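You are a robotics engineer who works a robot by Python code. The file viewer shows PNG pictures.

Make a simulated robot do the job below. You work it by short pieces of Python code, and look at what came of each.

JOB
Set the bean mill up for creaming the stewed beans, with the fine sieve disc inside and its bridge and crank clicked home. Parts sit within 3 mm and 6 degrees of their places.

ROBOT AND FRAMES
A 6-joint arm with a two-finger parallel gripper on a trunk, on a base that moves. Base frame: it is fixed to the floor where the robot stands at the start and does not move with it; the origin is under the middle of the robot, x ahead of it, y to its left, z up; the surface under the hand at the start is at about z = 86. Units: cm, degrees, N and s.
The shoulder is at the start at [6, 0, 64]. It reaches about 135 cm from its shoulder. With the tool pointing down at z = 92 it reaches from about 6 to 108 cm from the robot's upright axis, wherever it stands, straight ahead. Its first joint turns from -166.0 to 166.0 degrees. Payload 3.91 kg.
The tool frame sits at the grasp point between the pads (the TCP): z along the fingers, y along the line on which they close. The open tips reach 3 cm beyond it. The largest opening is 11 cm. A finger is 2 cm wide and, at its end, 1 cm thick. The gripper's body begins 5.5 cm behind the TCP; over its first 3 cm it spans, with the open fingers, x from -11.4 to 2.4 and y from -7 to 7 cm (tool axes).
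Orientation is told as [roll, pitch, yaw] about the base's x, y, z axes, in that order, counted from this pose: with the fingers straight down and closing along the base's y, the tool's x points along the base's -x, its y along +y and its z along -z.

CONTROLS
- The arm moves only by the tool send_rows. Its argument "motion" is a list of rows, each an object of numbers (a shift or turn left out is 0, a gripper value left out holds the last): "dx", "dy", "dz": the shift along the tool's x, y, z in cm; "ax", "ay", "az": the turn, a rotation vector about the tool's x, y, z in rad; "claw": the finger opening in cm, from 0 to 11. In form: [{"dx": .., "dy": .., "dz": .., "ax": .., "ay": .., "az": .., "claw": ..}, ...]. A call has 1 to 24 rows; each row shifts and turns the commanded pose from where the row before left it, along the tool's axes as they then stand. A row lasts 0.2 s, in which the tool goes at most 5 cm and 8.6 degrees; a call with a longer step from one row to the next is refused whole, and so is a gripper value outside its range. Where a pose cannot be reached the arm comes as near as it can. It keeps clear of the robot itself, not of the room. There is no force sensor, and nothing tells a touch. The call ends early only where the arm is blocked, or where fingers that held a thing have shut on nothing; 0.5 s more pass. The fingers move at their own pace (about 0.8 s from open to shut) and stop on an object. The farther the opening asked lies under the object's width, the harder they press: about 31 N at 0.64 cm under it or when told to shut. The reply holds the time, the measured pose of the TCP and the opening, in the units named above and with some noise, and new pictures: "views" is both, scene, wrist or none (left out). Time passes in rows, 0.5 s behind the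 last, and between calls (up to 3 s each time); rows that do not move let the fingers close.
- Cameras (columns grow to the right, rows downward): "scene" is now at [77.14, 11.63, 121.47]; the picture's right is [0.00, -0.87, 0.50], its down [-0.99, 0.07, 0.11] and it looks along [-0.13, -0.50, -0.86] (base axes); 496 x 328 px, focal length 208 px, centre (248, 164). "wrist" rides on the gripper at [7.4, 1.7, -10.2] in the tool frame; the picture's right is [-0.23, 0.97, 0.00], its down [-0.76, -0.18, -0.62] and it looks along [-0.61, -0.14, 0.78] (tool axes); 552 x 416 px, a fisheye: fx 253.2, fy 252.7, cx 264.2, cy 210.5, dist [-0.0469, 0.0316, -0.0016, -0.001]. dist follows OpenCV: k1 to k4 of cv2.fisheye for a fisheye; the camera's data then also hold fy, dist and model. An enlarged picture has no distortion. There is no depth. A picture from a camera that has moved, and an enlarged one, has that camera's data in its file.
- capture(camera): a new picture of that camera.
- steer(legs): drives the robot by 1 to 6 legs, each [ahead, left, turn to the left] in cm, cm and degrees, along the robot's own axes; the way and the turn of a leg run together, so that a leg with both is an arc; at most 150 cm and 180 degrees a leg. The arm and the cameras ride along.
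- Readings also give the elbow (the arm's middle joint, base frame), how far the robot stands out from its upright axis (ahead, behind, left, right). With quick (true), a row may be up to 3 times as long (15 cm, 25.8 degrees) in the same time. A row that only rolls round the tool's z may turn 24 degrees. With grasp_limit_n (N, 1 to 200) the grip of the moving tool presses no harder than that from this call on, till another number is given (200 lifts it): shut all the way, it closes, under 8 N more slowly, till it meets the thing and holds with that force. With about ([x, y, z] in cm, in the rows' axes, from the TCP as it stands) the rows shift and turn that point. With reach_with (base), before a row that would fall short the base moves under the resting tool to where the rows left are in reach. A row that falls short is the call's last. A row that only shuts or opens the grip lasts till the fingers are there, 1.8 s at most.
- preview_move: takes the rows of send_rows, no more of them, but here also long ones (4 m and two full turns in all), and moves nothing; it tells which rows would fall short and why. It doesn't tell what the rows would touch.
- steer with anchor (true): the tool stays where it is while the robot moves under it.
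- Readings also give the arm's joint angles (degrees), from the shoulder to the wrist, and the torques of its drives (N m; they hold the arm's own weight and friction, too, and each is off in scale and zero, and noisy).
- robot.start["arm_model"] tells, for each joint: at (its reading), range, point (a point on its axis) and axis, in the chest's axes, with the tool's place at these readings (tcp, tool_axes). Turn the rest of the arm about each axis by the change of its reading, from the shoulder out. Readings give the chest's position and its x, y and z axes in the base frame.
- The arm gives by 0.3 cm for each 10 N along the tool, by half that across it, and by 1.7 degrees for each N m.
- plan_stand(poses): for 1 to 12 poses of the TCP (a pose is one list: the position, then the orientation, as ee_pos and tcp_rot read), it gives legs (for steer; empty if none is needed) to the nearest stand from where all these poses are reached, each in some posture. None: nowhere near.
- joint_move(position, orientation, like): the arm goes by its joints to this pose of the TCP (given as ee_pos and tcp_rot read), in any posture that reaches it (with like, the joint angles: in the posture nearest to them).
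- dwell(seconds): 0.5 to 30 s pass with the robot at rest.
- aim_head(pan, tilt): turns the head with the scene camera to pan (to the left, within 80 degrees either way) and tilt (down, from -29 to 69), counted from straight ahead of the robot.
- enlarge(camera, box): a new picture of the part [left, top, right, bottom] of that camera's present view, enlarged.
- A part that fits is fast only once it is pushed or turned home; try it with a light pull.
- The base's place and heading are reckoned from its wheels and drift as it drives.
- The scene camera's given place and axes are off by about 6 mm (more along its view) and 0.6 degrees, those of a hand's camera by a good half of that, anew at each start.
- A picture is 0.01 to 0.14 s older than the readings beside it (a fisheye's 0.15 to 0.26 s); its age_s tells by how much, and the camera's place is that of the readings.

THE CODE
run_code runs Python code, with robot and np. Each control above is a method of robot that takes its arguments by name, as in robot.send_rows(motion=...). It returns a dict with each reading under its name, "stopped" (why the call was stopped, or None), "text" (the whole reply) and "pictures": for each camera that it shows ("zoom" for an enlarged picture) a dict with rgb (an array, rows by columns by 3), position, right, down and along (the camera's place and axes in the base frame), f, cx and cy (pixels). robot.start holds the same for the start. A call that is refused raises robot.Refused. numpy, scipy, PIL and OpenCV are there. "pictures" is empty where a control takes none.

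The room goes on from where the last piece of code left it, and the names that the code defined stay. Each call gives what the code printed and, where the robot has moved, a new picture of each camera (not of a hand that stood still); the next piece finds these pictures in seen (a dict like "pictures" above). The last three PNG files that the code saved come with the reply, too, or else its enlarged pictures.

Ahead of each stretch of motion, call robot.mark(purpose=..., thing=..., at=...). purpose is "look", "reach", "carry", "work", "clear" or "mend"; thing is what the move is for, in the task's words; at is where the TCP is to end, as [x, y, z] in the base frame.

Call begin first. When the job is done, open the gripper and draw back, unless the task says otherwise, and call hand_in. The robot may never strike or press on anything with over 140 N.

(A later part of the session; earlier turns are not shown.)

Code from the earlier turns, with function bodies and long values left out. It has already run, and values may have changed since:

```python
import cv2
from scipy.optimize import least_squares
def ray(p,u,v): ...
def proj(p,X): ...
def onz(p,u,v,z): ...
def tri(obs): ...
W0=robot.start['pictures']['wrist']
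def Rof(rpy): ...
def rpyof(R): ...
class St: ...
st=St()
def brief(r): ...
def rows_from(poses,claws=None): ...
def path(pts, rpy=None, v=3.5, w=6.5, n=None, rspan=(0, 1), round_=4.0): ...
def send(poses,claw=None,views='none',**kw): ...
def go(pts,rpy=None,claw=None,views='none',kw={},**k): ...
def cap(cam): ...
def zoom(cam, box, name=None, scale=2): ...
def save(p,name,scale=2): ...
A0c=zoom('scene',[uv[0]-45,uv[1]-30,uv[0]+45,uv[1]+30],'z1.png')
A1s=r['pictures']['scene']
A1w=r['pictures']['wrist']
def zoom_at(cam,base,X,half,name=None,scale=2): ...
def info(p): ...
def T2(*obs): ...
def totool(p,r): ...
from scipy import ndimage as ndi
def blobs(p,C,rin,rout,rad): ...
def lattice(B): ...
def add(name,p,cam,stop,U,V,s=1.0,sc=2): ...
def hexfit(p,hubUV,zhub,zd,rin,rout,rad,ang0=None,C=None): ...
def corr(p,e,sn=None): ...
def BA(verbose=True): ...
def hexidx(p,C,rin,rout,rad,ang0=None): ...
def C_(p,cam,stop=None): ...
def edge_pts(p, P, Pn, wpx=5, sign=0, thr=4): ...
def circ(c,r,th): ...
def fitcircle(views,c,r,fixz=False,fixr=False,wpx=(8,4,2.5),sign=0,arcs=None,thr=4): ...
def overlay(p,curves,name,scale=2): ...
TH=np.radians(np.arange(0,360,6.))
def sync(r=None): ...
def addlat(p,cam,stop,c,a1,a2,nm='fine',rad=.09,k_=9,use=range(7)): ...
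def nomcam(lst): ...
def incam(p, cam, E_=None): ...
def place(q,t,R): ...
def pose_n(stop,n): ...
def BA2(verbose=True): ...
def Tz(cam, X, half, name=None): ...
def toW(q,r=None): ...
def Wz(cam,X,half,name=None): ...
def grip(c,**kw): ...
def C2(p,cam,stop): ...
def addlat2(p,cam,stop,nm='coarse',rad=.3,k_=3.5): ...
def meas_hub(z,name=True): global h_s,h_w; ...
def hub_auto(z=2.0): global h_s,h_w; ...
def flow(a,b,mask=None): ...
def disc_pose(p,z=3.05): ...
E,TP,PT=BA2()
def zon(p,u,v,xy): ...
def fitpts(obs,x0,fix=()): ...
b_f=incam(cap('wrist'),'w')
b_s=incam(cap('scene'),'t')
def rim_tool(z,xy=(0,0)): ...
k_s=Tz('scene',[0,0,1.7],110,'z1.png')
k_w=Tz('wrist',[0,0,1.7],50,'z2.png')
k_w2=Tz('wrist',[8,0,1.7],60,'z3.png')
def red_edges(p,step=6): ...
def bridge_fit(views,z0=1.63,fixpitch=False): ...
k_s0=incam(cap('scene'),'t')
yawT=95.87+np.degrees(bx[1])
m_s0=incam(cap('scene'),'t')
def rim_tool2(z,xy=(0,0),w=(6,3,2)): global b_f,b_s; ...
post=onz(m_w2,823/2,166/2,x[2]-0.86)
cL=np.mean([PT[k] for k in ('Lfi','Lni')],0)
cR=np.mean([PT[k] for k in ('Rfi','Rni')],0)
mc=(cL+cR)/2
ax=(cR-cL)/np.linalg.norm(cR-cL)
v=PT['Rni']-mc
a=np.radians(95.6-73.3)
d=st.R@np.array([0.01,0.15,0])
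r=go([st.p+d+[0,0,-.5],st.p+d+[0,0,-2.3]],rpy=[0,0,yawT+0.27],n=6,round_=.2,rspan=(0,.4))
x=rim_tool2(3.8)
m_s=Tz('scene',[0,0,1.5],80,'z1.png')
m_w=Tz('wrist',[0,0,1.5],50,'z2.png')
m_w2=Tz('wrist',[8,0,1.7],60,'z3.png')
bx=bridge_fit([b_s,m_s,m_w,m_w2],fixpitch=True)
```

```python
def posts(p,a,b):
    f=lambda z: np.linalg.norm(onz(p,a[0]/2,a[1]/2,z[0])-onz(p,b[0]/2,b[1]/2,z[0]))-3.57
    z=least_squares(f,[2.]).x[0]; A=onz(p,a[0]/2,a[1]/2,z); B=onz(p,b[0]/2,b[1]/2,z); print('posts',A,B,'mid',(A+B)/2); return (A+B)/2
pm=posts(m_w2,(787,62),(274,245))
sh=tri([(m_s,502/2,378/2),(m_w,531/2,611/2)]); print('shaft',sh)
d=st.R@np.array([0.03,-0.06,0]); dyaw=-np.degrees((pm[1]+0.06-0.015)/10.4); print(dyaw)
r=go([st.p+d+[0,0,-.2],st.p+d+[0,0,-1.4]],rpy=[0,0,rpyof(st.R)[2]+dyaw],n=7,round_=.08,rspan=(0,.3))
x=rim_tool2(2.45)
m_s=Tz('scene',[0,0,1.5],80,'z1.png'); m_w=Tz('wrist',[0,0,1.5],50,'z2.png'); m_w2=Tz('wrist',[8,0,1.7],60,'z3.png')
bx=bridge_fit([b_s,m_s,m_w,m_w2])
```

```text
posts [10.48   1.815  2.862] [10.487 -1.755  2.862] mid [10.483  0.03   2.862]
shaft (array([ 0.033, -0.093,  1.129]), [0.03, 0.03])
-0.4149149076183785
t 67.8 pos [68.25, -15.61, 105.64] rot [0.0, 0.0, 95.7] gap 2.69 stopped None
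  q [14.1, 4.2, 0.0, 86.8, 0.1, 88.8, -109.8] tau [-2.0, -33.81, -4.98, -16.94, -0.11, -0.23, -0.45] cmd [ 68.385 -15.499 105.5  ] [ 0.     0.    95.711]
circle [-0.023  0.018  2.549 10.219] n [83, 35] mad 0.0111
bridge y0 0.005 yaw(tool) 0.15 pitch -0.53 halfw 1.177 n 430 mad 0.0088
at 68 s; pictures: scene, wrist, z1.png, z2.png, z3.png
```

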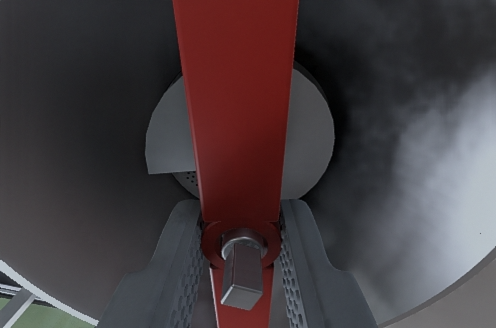

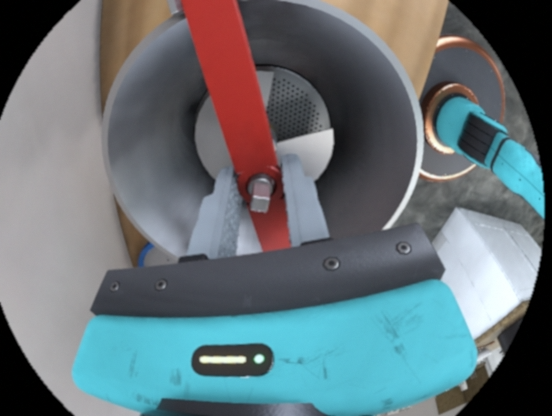

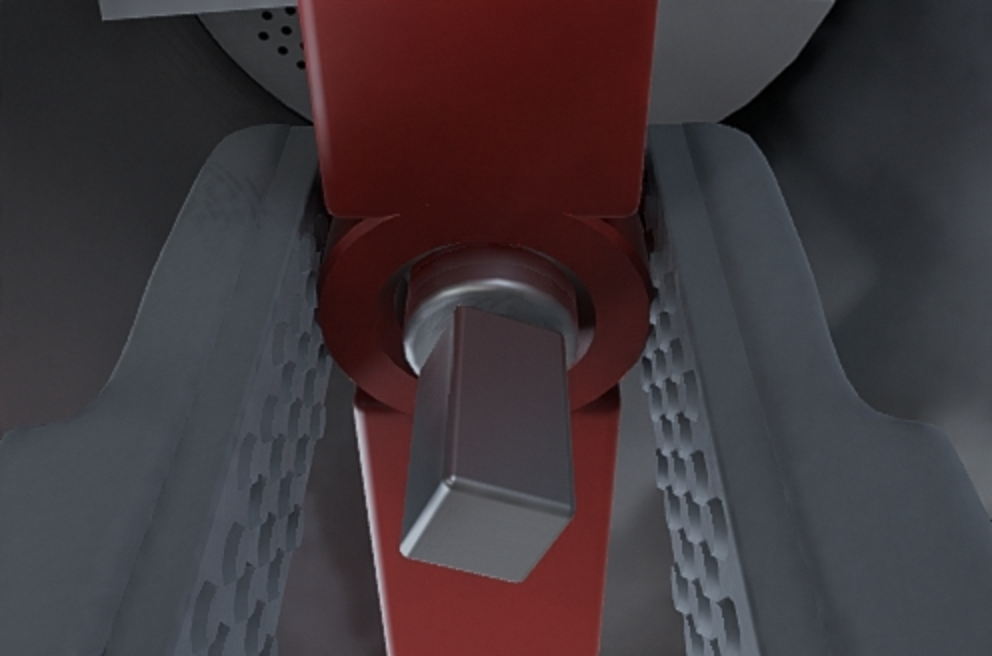

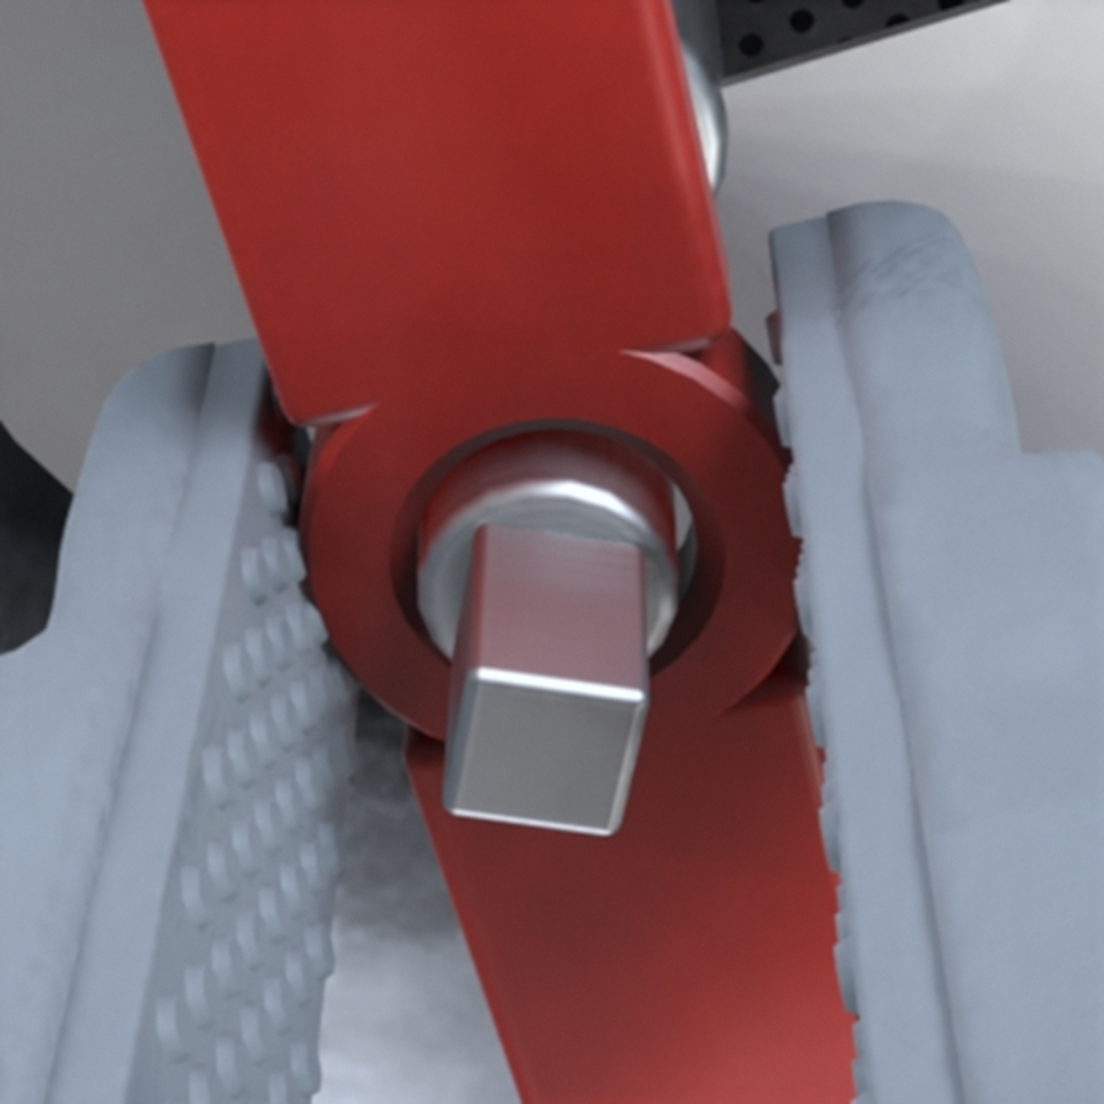

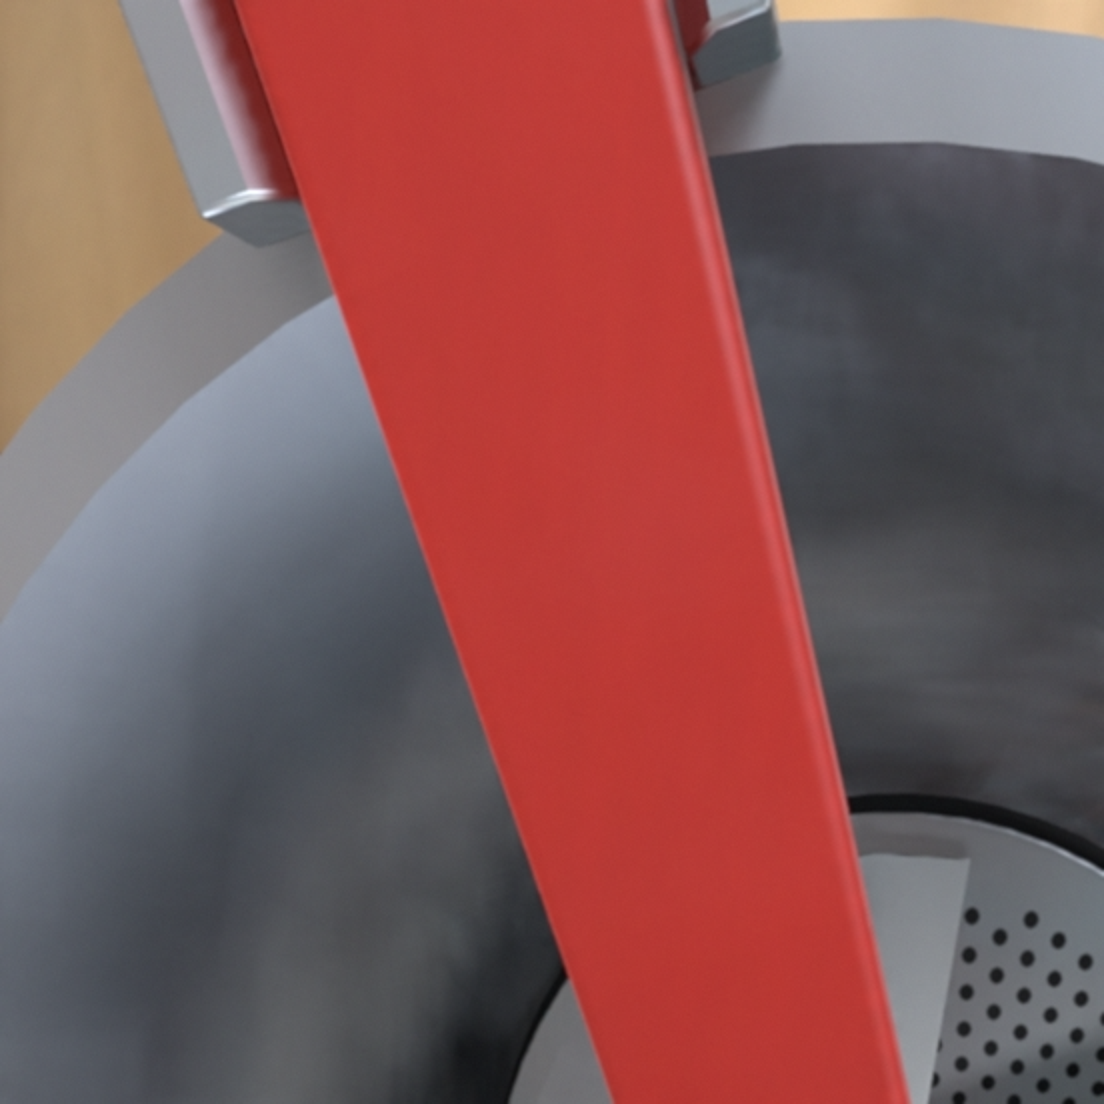

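```python
def track(a,b,box,sr=40):
    x0,y0,x1,y1=[int(k/2) for k in box]
    g=lambda p: cv2.GaussianBlur(p['rgb'],(0,0),.8).astype(np.float32)
    A=g(a)[y0:y1,x0:x1]; X0=max(0,x0-sr); Y0=max(0,y0-sr); B=g(b)[Y0:y1+sr,X0:x1+sr]
    m=cv2.matchTemplate(B,A,cv2.TM_CCOEFF_NORMED); j,i=np.unravel_index(m.argmax(),m.shape)
    sub=lambda v:(v[0]-v[2])/(2*(v[0]-2*v[1]+v[2])) if len(v)==3 else 0
    return np.round([2*(X0+i-x0+sub(m[j,max(i-1,0):i+2])),2*(Y0+j-y0+sub(m[max(j-1,0):j+2,i])),m.max()],2)
ref_w,ref_s,ref_w2=m_w,m_s,m_w2
def chk(sv=True):
    global m_s,m_w,m_w2
    m_s=Tz('scene',[0,0,1.5],80,'z1.png' if sv else None); m_w=Tz('wrist',[0,0,1.5],50,'z2.png' if sv else None); m_w2=Tz('wrist',[8,0,1.7],60,'z3.png' if sv else None)
    print('  shaft px',track(ref_w,m_w,[440,655,655,845]),track(ref_s,m_s,[398,465,580,590]),'bridge px',track(ref_w,m_w,[600,310,735,400]),track(ref_s,m_s,[325,190,420,240]),'post px',track(ref_w2,m_w2,[170,150,275,255]))
    return rim_tool2(2.45)
robot.mark(purpose='work', thing='bridge', at=[68.3,-15.55,105.5])
z0=st.p[2]
r=go(st.p+[0,0,-0.8],n=4); x=chk()
```

```text
t 68.8 pos [68.28, -15.55, 105.49] rot [-0.3, 0.2, 95.7] gap 2.69 stopped None
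  q [14.1, 4.2, 0.0, 87.0, -0.1, 88.4, -109.7] tau [-2.53, -22.01, -4.88, -9.66, 0.1, -0.07, -0.44] cmd [ 68.385 -15.499 104.7  ] [ 0.     0.    95.711]
  shaft px [ 0.32 11.97  0.99] [-1.78 19.26  0.99] bridge px [-0.2  -0.05  1.  ] [-0.18  1.77  0.98] post px [3.44 4.4  0.89]
circle [-0.068  0.015  2.474 10.219] n [83, 33] mad 0.0118
at 69 s; pictures: scene, wrist, z1.png, z2.png, z3.png
```

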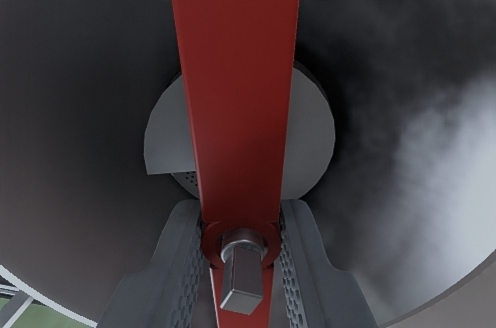

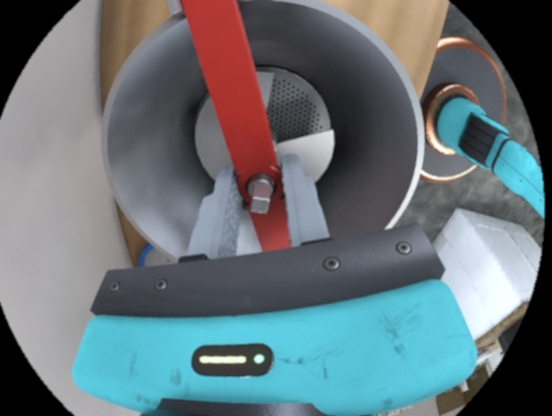

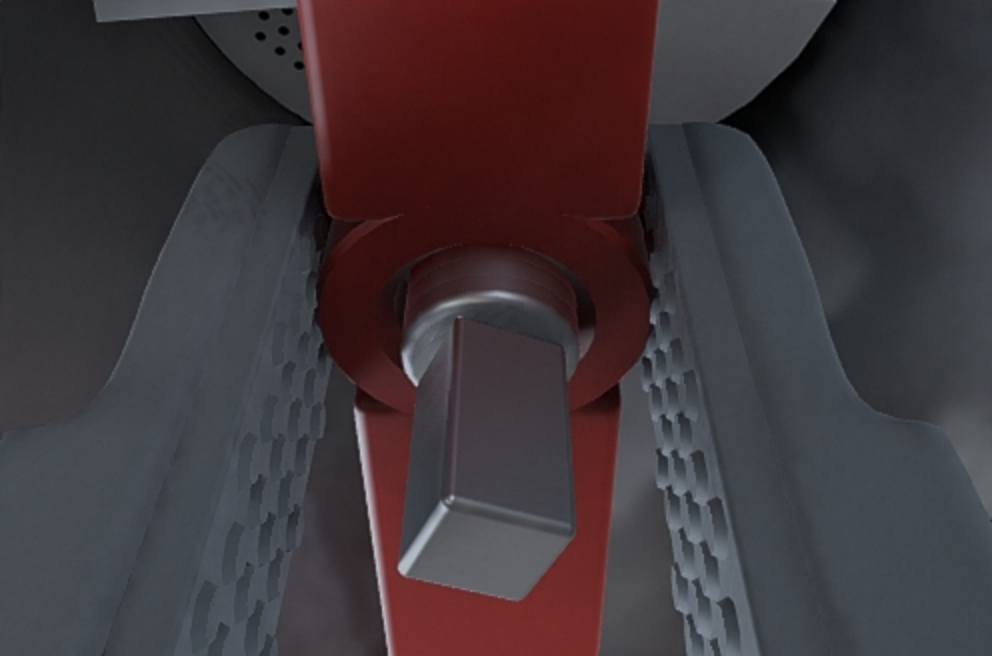

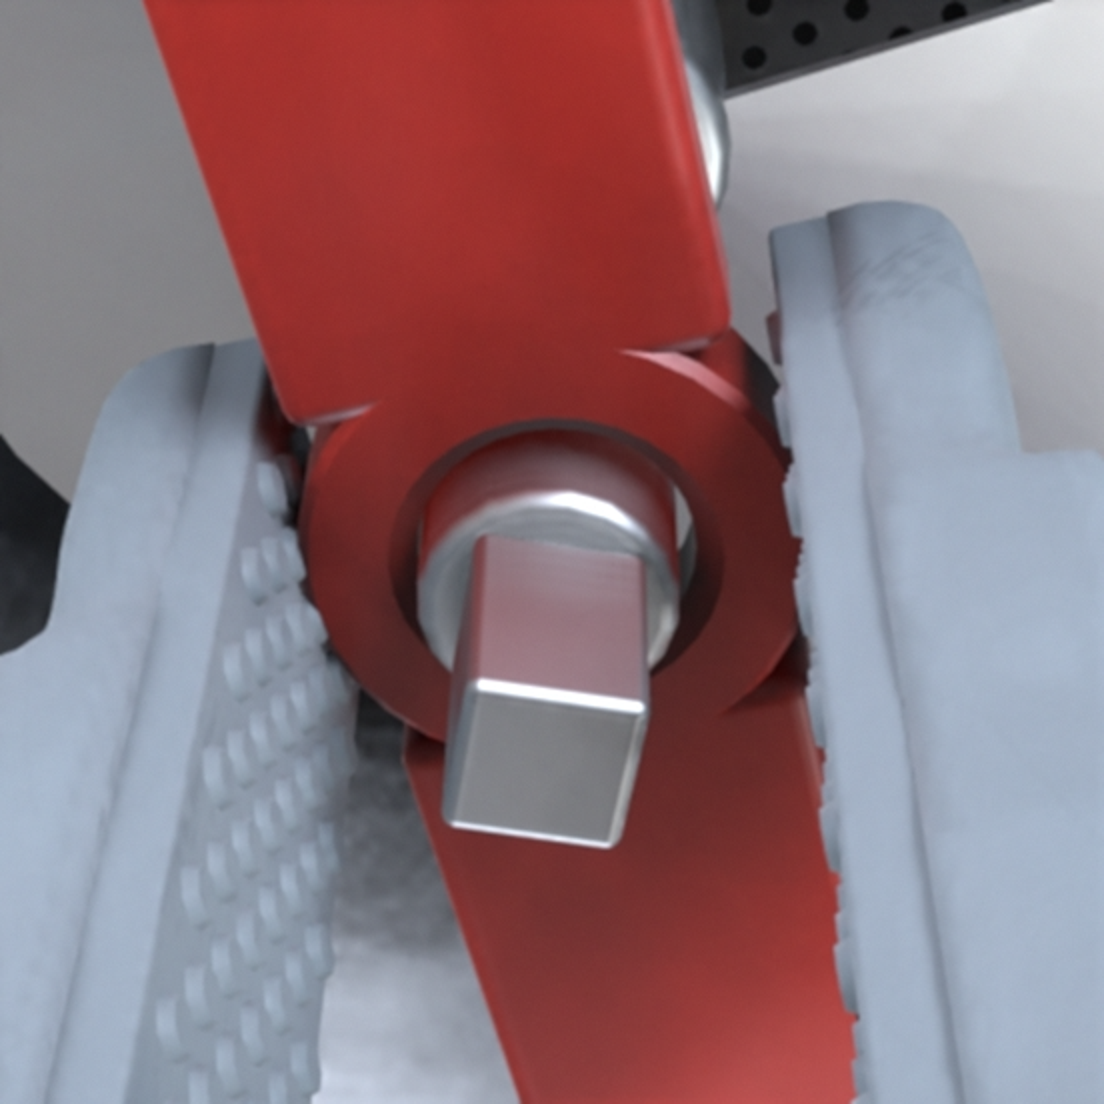

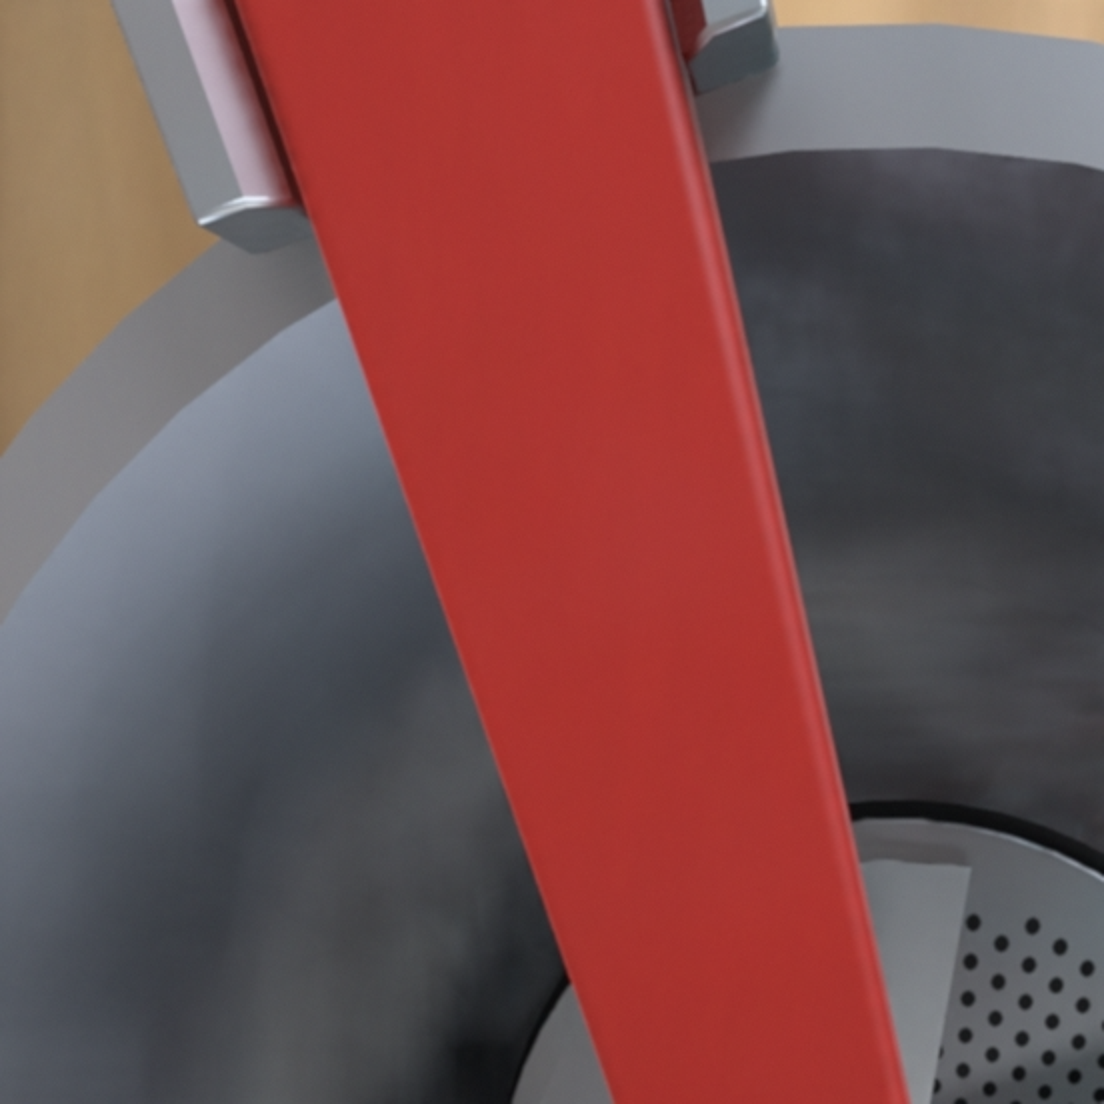

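```python
r=go(st.p+[0,0,-0.45],n=3); x=chk(False)
r=go([st.p[0],st.p[1],105.75],n=5); x=chk()
```

```text
t 69.8 pos [68.27, -15.56, 105.29] rot [-0.3, 0.2, 95.7] gap 2.68 stopped None
  q [14.0, 4.3, 0.0, 87.3, -0.1, 88.1, -109.7] tau [-0.85, -15.15, -3.8, -5.89, 0.16, -0.82, -0.66] cmd [ 68.385 -15.499 104.25 ] [ 0.     0.    95.711]
  shaft px [-0.48 37.66  0.97] [-5.63 66.    0.96] bridge px [-0.41 18.52  0.99] [-6.29 29.74  0.96] post px [-11.06  -7.89   0.86]
circle [-0.064  0.03   2.239 10.219] n [83, 23] mad 0.0085
t 70.9 pos [68.27, -15.56, 105.28] rot [-0.2, 0.2, 95.7] gap 2.71 stopped None
  q [14.0, 4.1, 0.0, 87.4, -0.1, 88.1, -109.7] tau [-1.31, -39.4, -4.12, -23.59, 0.11, -0.71, -0.64] cmd [ 68.385 -15.499 105.75 ] [ 0.     0.    95.711]
  shaft px [ 0.28 50.3   0.97] [ 1.83 66.    0.77] bridge px [ 0.56 28.1   0.99] [-8.42 37.37  0.96] post px [-15.75 -13.44   0.84]
circle [-0.06   0.022  2.125 10.219] n [83, 26] mad 0.0118
at 71 s; pictures: scene, wrist, z1.png, z2.png, z3.png
```

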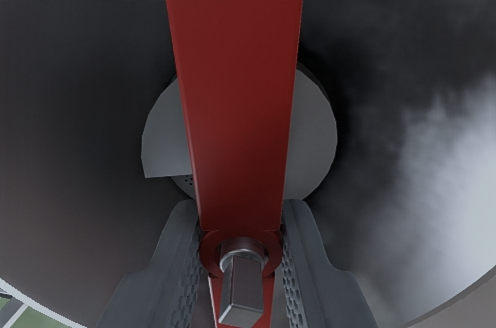

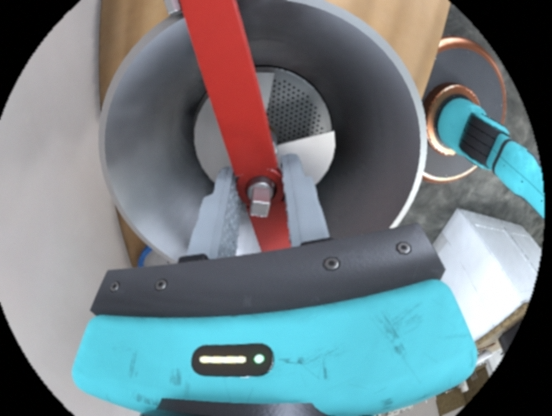

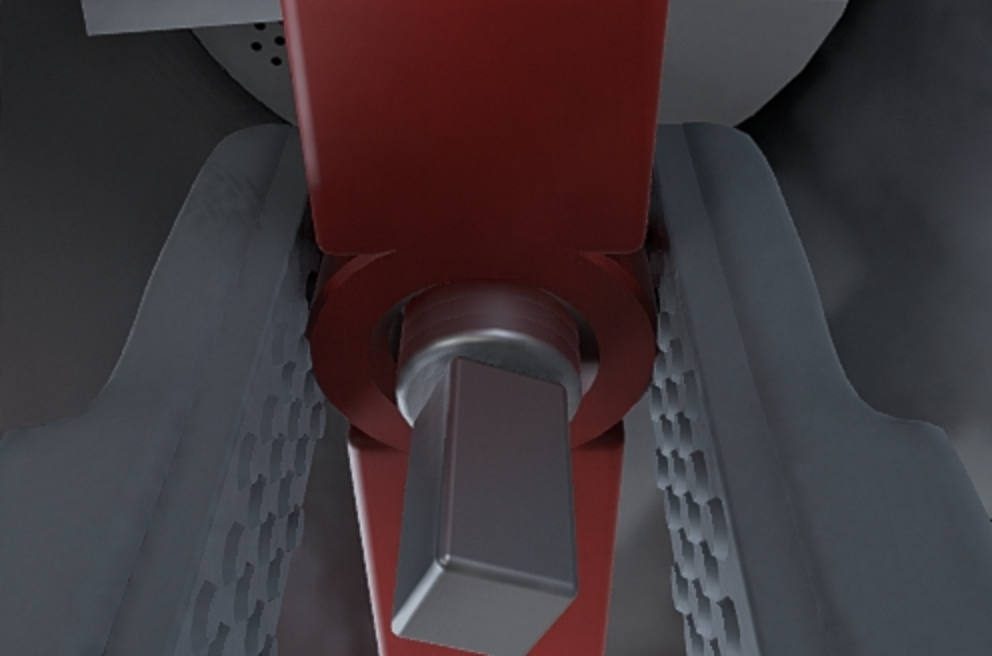

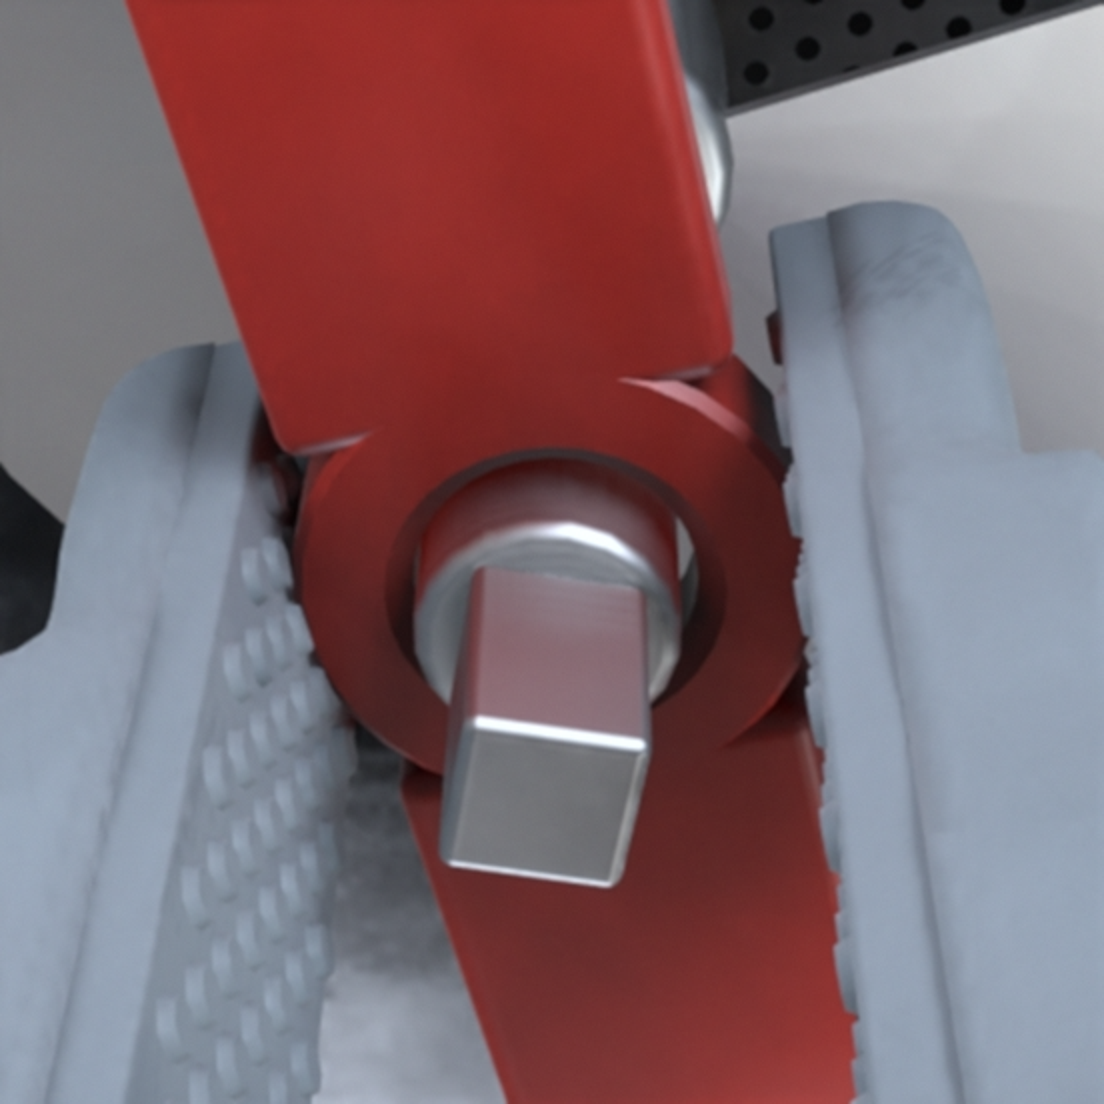

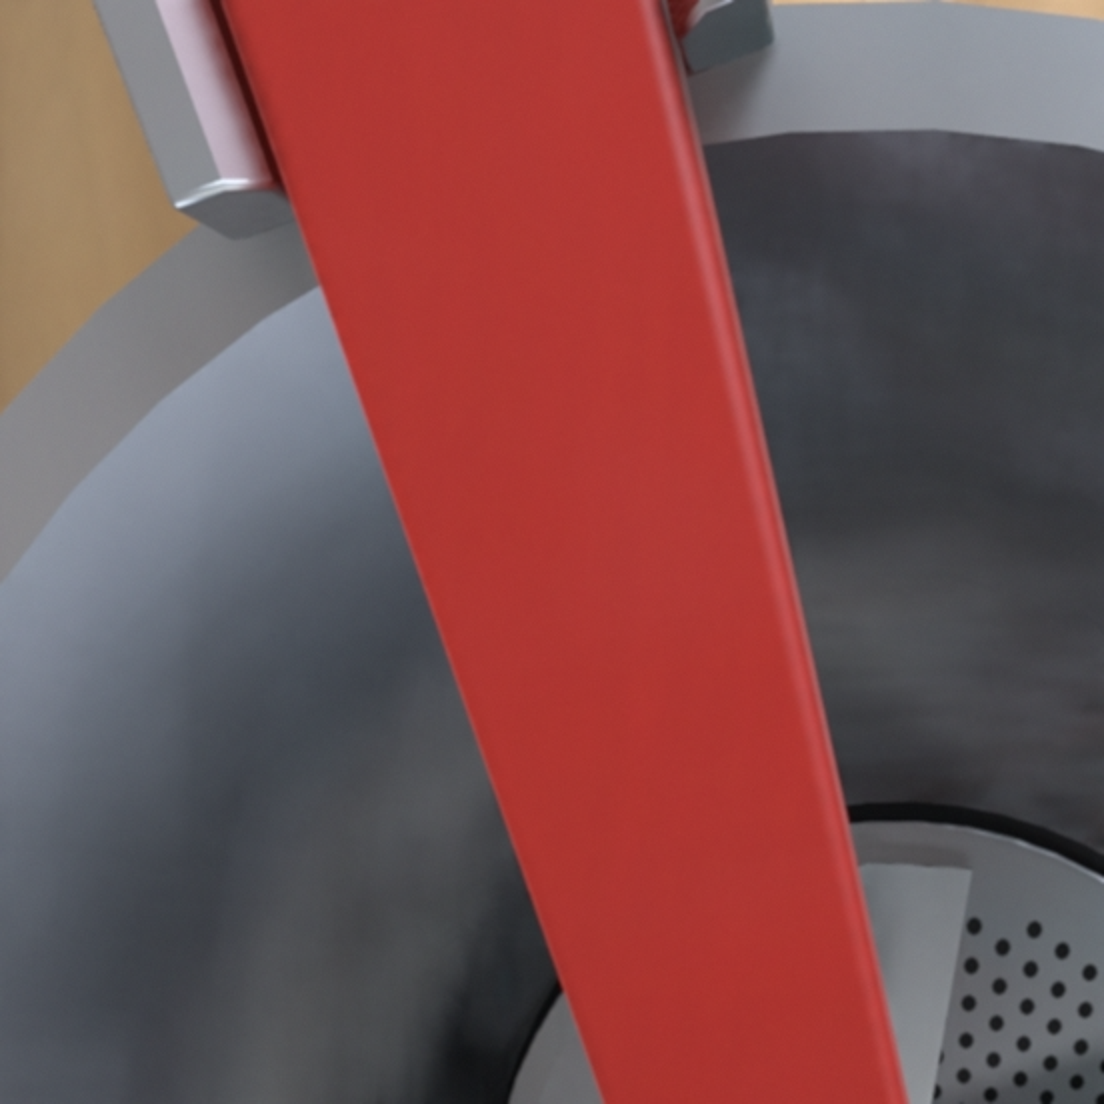

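```python
print('shaft top',tri([(m_s,485/2,615/2),(m_w,545/2,807/2)]))
print('bridge corner',tri([(m_s,349/2,440/2),(m_w,728/2,366/2)]),tri([(ref_s,355/2,400/2),(ref_w,725/2,338/2)]))
a0=C2(A0c,'s','A0'); kb=tri([(a0,243/2,305/2),(C2(W0,'w','A0'),272,79.5),(C2(A1s,'s','A1'),45,133),(C2(A1w,'w','A1'),434,116)]); print('knob top',kb)
sqc=np.array([onz(a0,u/2,v/2,PT['crankhub'][2]) for u,v in [(708,414),(763,440),(735,493),(680,466)]]); print(sqc.mean(0),[(round(np.degrees(np.arctan2(*(sqc[(i+1)%4]-sqc[i])[1::-1])),1),round(np.linalg.norm(sqc[(i+1)%4]-sqc[i]),2)) for i in range(4)])
CH=sqc.mean(0); dk=kb[0]-CH; yawC=np.degrees(np.arctan2(dk[1],dk[0])); print(yawC,np.linalg.norm(dk[:2]))
robot.mark(purpose='clear', thing='bridge', at=[68.4,-15.5,111])
r=send([(np.array([st.p[0],st.p[1],105.3]),st.R)]*3,claw=[0,4.4,4.4])
x=rim_tool2(2.1); n_s=Tz('scene',[0,0,1],80); n_w=Tz('wrist',[0,0,1],50); rimN=x; rN=r
if kb[0][2]<91.2:
    robot.mark(purpose='reach', thing='crank', at=[CH[0],CH[1],89.2])
    r=go([[68.4,-15.5,113],[CH[0]+.1,CH[1]+.1,107],[CH[0]+.1,CH[1]+.1,91.5]],rpy=[0,0,yawC],v=3.5,round_=4,rspan=(.2,.75))
    rC0=r
    k_s=Tz('scene',[0,0,4],60,'z1.png'); k_w=Tz('wrist',[0,0,4],42,'z2.png')
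```

```text
shaft top (array([-0.012, -0.006, -0.501]), [0.03, 0.03])
bridge corner (array([1.098, 1.197, 1.336]), [0.05, 0.05]) (array([1.067, 1.194, 1.685]), [0.05, 0.05])
knob top (array([65.407, 18.325, 90.274]), [0.07, 0.04, 0.13, 0.07])
[61.949 11.342 87.517] [(np.float64(-116.4), np.float64(0.94)), (np.float64(154.6), np.float64(0.94)), (np.float64(62.6), np.float64(0.95)), (np.float64(-26.1), np.float64(0.92))]
63.65574943636769 7.791860277244576
t 71.8 pos [68.21, -15.5, 105.2] rot [-0.1, 0.1, 95.6] gap 4.41 stopped None
  q [14.0, 4.1, 0.0, 87.3, -0.1, 88.2, -109.7] tau [-1.04, -35.1, -4.58, -18.12, -0.06, -0.09, -0.55] cmd [ 68.385 -15.499 105.3  ] [ 0.     0.    95.711]
circle [-0.022  0.026  2.127 10.219] n [83, 21] mad 0.0116
t 76.0 pos [61.94, 11.39, 91.37] rot [0.0, 0.0, 63.8] gap 4.41 stopped None
  q [-11.6, -1.6, 0.0, 108.2, -0.1, 73.2, -52.1] tau [0.01, -27.22, -4.4, -18.15, -0.09, -0.4, -0.62] cmd [62.049 11.442 91.5  ] [ 0.     0.    63.656]
at 76 s; pictures: scene, wrist, z1.png, z2.png
```

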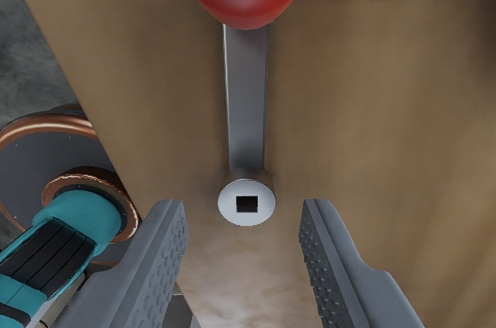

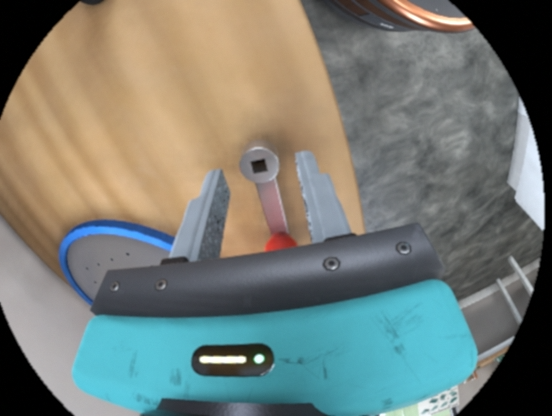

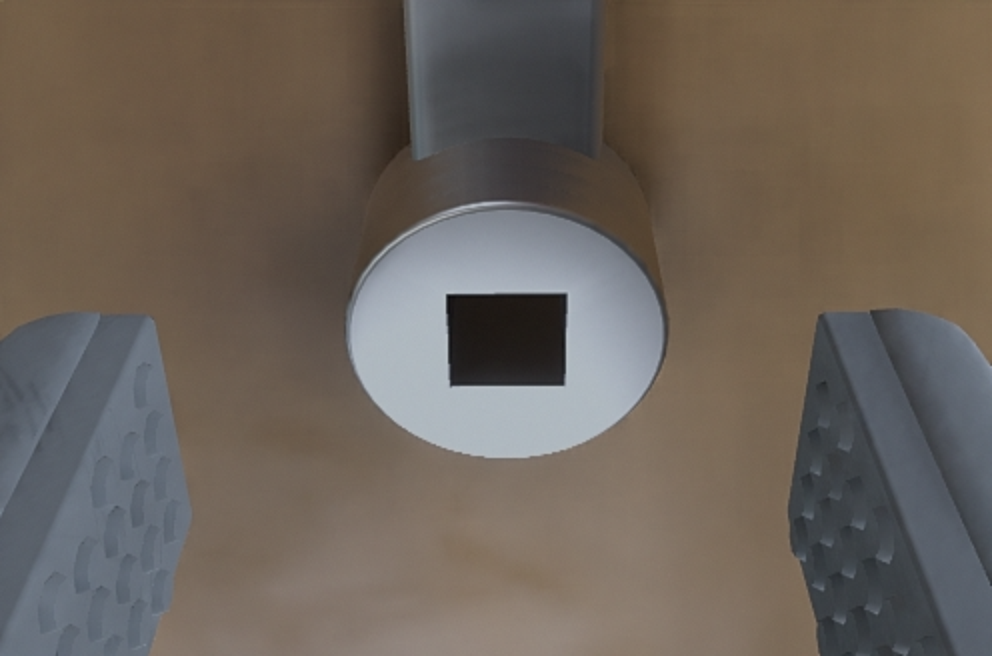

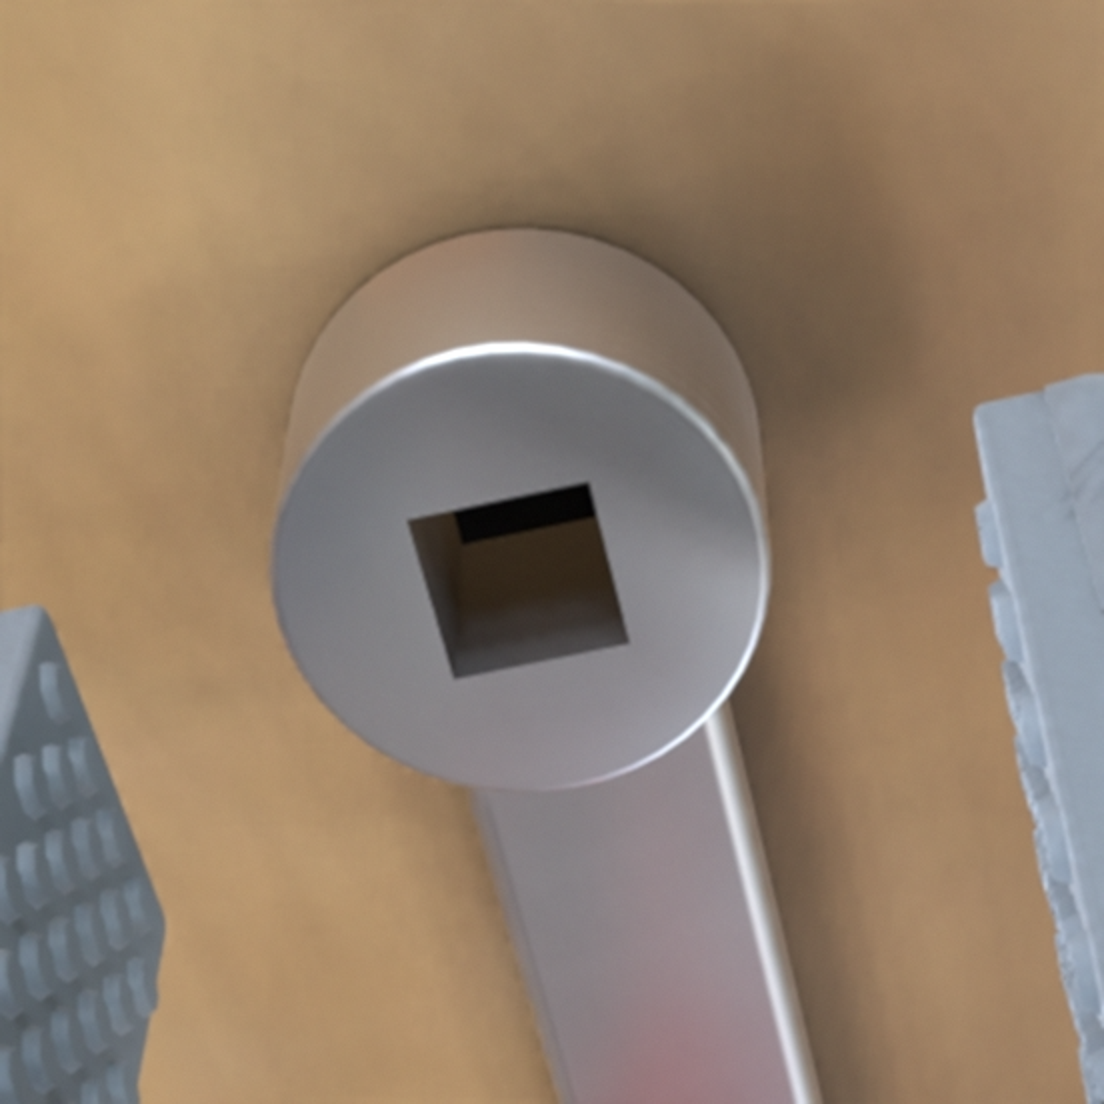

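```python
def square(ps,S,pw,W):
    X=np.array([tri([(ps,s[0]/2,s[1]/2),(pw,w[0]/2,w[1]/2)])[0] for s,w in zip(S,W)])
    c=X.mean(0); e=np.roll(X,-1,0)-X
    ang=np.degrees(np.angle(np.exp(4j*np.arctan2(e[:,1],e[:,0])).mean())/4)
    print('square',c,'ang',round(ang,2),'side',np.linalg.norm(e,axis=1),'z',X[:,2]); return c,ang,X
hc,ha,HX=square(k_s,[(446,294),(567,293),(565,385),(450,386)],k_w,[(629,642),(455,679),(408,521),(589,483)])
print('inner corner depth',zon(k_w,464,545,HX[1,:2]),'hub r',np.linalg.norm(onz(k_w,770/2,565/2,hc[2])-hc),'base',fitpts([(k_w,[(520,227),(400,260),(320,335),(640,257),(725,335)])],[hc[0],hc[1],5.4,1.3],fix=(0,)))
tg=st.p+st.R@np.array([hc[0]+0.0,hc[1],hc[2]-1.68])
r=send(path([tg],n=4)+[(tg,st.R)]*4,claw=[3.8]*4+[3.2,0,0,0])
k_s=Tz('scene',[0,0,2],60,'z1.png'); k_w=Tz('wrist',[0,0,2],42,'z2.png'); k_s0=incam(cap('scene'),'t')
```

```text
square [ 0.068 -0.12   3.939] ang -0.17 side [0.943 0.942 0.944 0.935] z [3.937 3.935 3.945 3.94 ]
fit [ 0.068 -0.136  5.435  1.294] rms 0.003
inner corner depth (np.float64(5.42), np.float64(0.01)) hub r 1.2773871660942684 base [ 0.068 -0.136  5.435  1.294]
t 78.5 pos [62.06, 11.12, 89.13] rot [0.1, 0.1, 63.9] gap 2.47 stopped None
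  q [-11.3, -0.9, 0.0, 109.9, -0.1, 71.0, -52.4] tau [-0.57, -28.64, -4.36, -18.18, -0.13, -0.3, -0.52] cmd [62.127 11.328 89.241] [ 0.     0.    63.656]
at 79 s; pictures: scene, wrist, z1.png, z2.png
```

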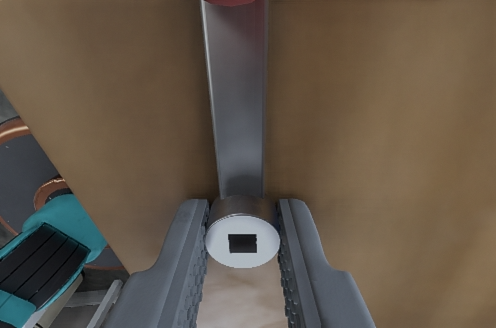

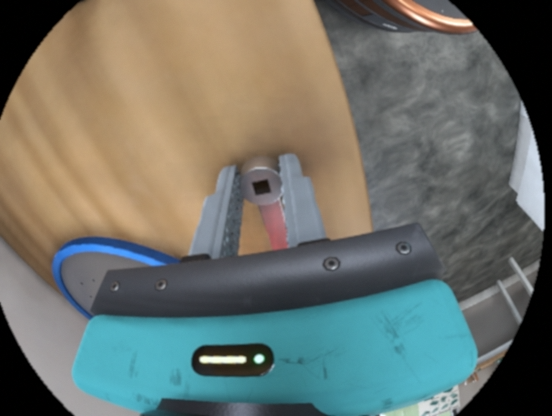

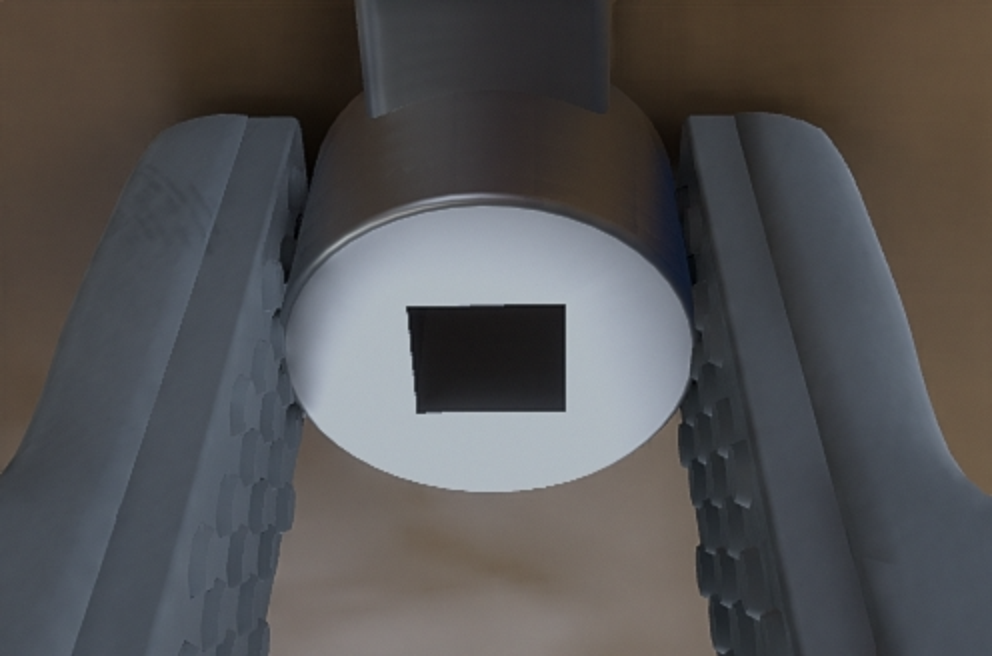

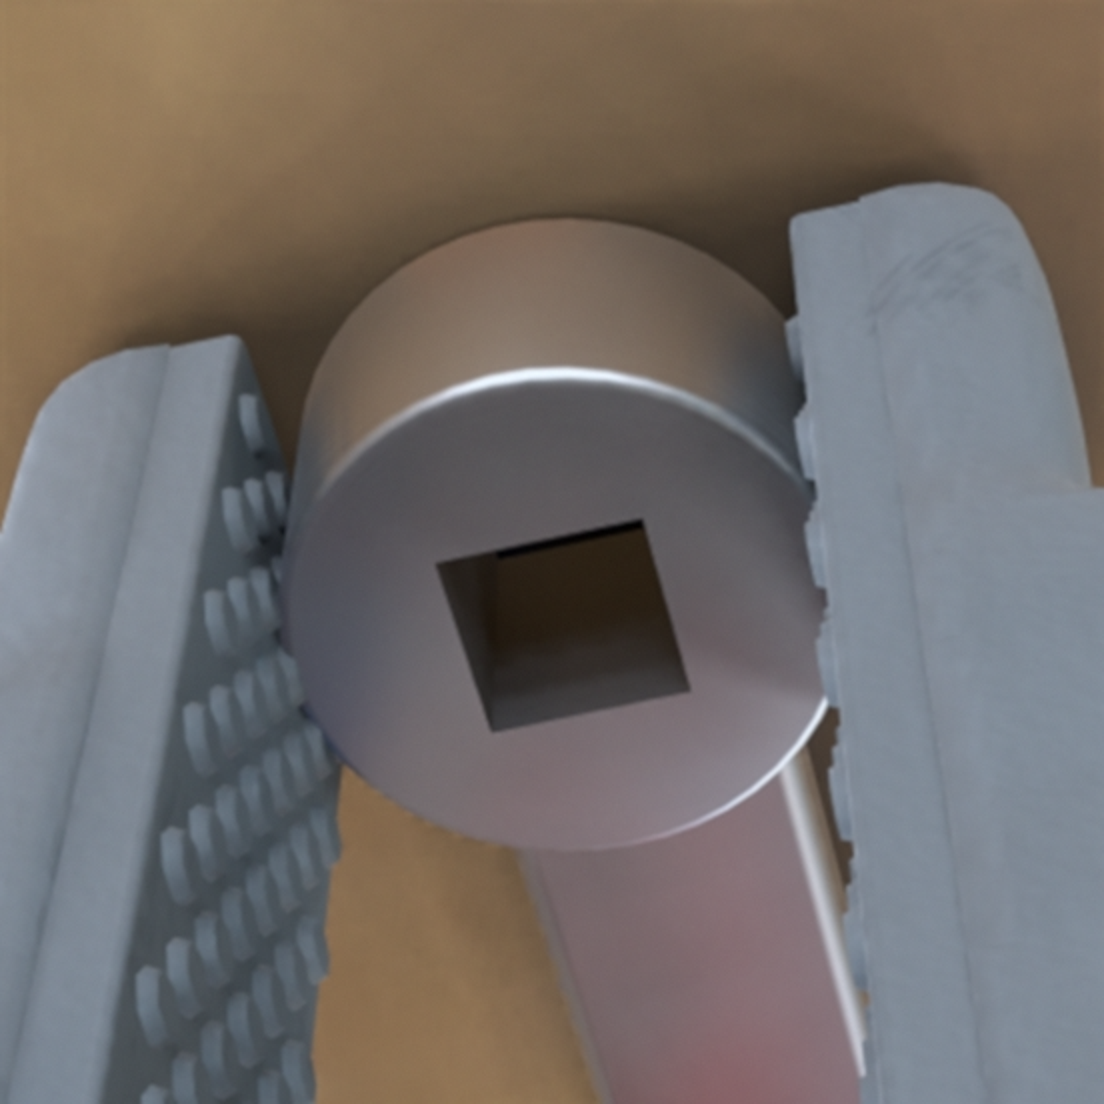

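```python
hc,ha,HX=square(k_s,[(406,307),(566,304),(566,411),(417,413)],k_w,[(691,690),(493,732),(436,563),(643,518)])
sc_,sa,SX=square(ref_s,[(452,483),(574,508),(522,583),(400,551)],ref_w,[(612,835),(446,811),(479,673),(645,695)])
for a,b in [((485,674),(638,694)),((455,812),(605,833))]:
    e=onz(ref_w,b[0]/2,b[1]/2,sc_[2])-onz(ref_w,a[0]/2,a[1]/2,sc_[2]); print(np.degrees(np.arctan2(e[1],e[0]))-90)
yawS=95.711-sa+ha; print('yaw',yawS)
T=np.array([68.385,-15.499,0])+Rof([0,0,95.7])@np.array([0.0,0,0])-Rof([0,0,yawS])@np.array([hc[0],hc[1],0])
robot.mark(purpose='carry', thing='crank', at=[T[0],T[1],107.5])
r=go([st.p+[0,0,10],[63.5,6,113],[T[0],T[1],113.0]],rpy=[0,0,yawS],v=2.4,round_=5,rspan=(.2,.85),claw=0)
rB4=r
j_s=Tz('scene',[0,0,2],60,'z1.png'); j_w=Tz('wrist',[0,0,2],42); j_w2=Tz('wrist',[0,0,6],42,'z2.png'); j_s0=incam(cap('scene'),'t')
print(track(k_w,j_w,[425,505,700,740]),track(k_s,j_s,[395,290,580,425]))
```

```text
square [-0.123  0.021  1.653] ang -1.14 side [0.947 0.948 0.947 0.943] z [1.65  1.649 1.654 1.658]
square [-0.043 -0.012 -0.048] ang 23.59 side [0.832 0.872 0.841 0.865] z [-0.061 -0.034 -0.062 -0.034]
22.16532949156297
23.20719684540947
yaw 70.98981172006943
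t 84.2 pos [68.3, -15.63, 112.78] rot [0.0, 0.1, 71.0] gap 2.47 stopped None
  q [14.0, 5.2, 0.0, 78.0, -0.2, 96.6, -85.0] tau [-1.26, -35.46, -4.58, -18.23, 0.03, -0.25, -0.55] cmd [ 68.365 -15.622 113.   ] [ 0.    0.   70.99]
[-0.14  1.73  0.71] [-1.56  0.37  0.99]
at 84 s; pictures: scene, wrist, z1.png, z2.png
```

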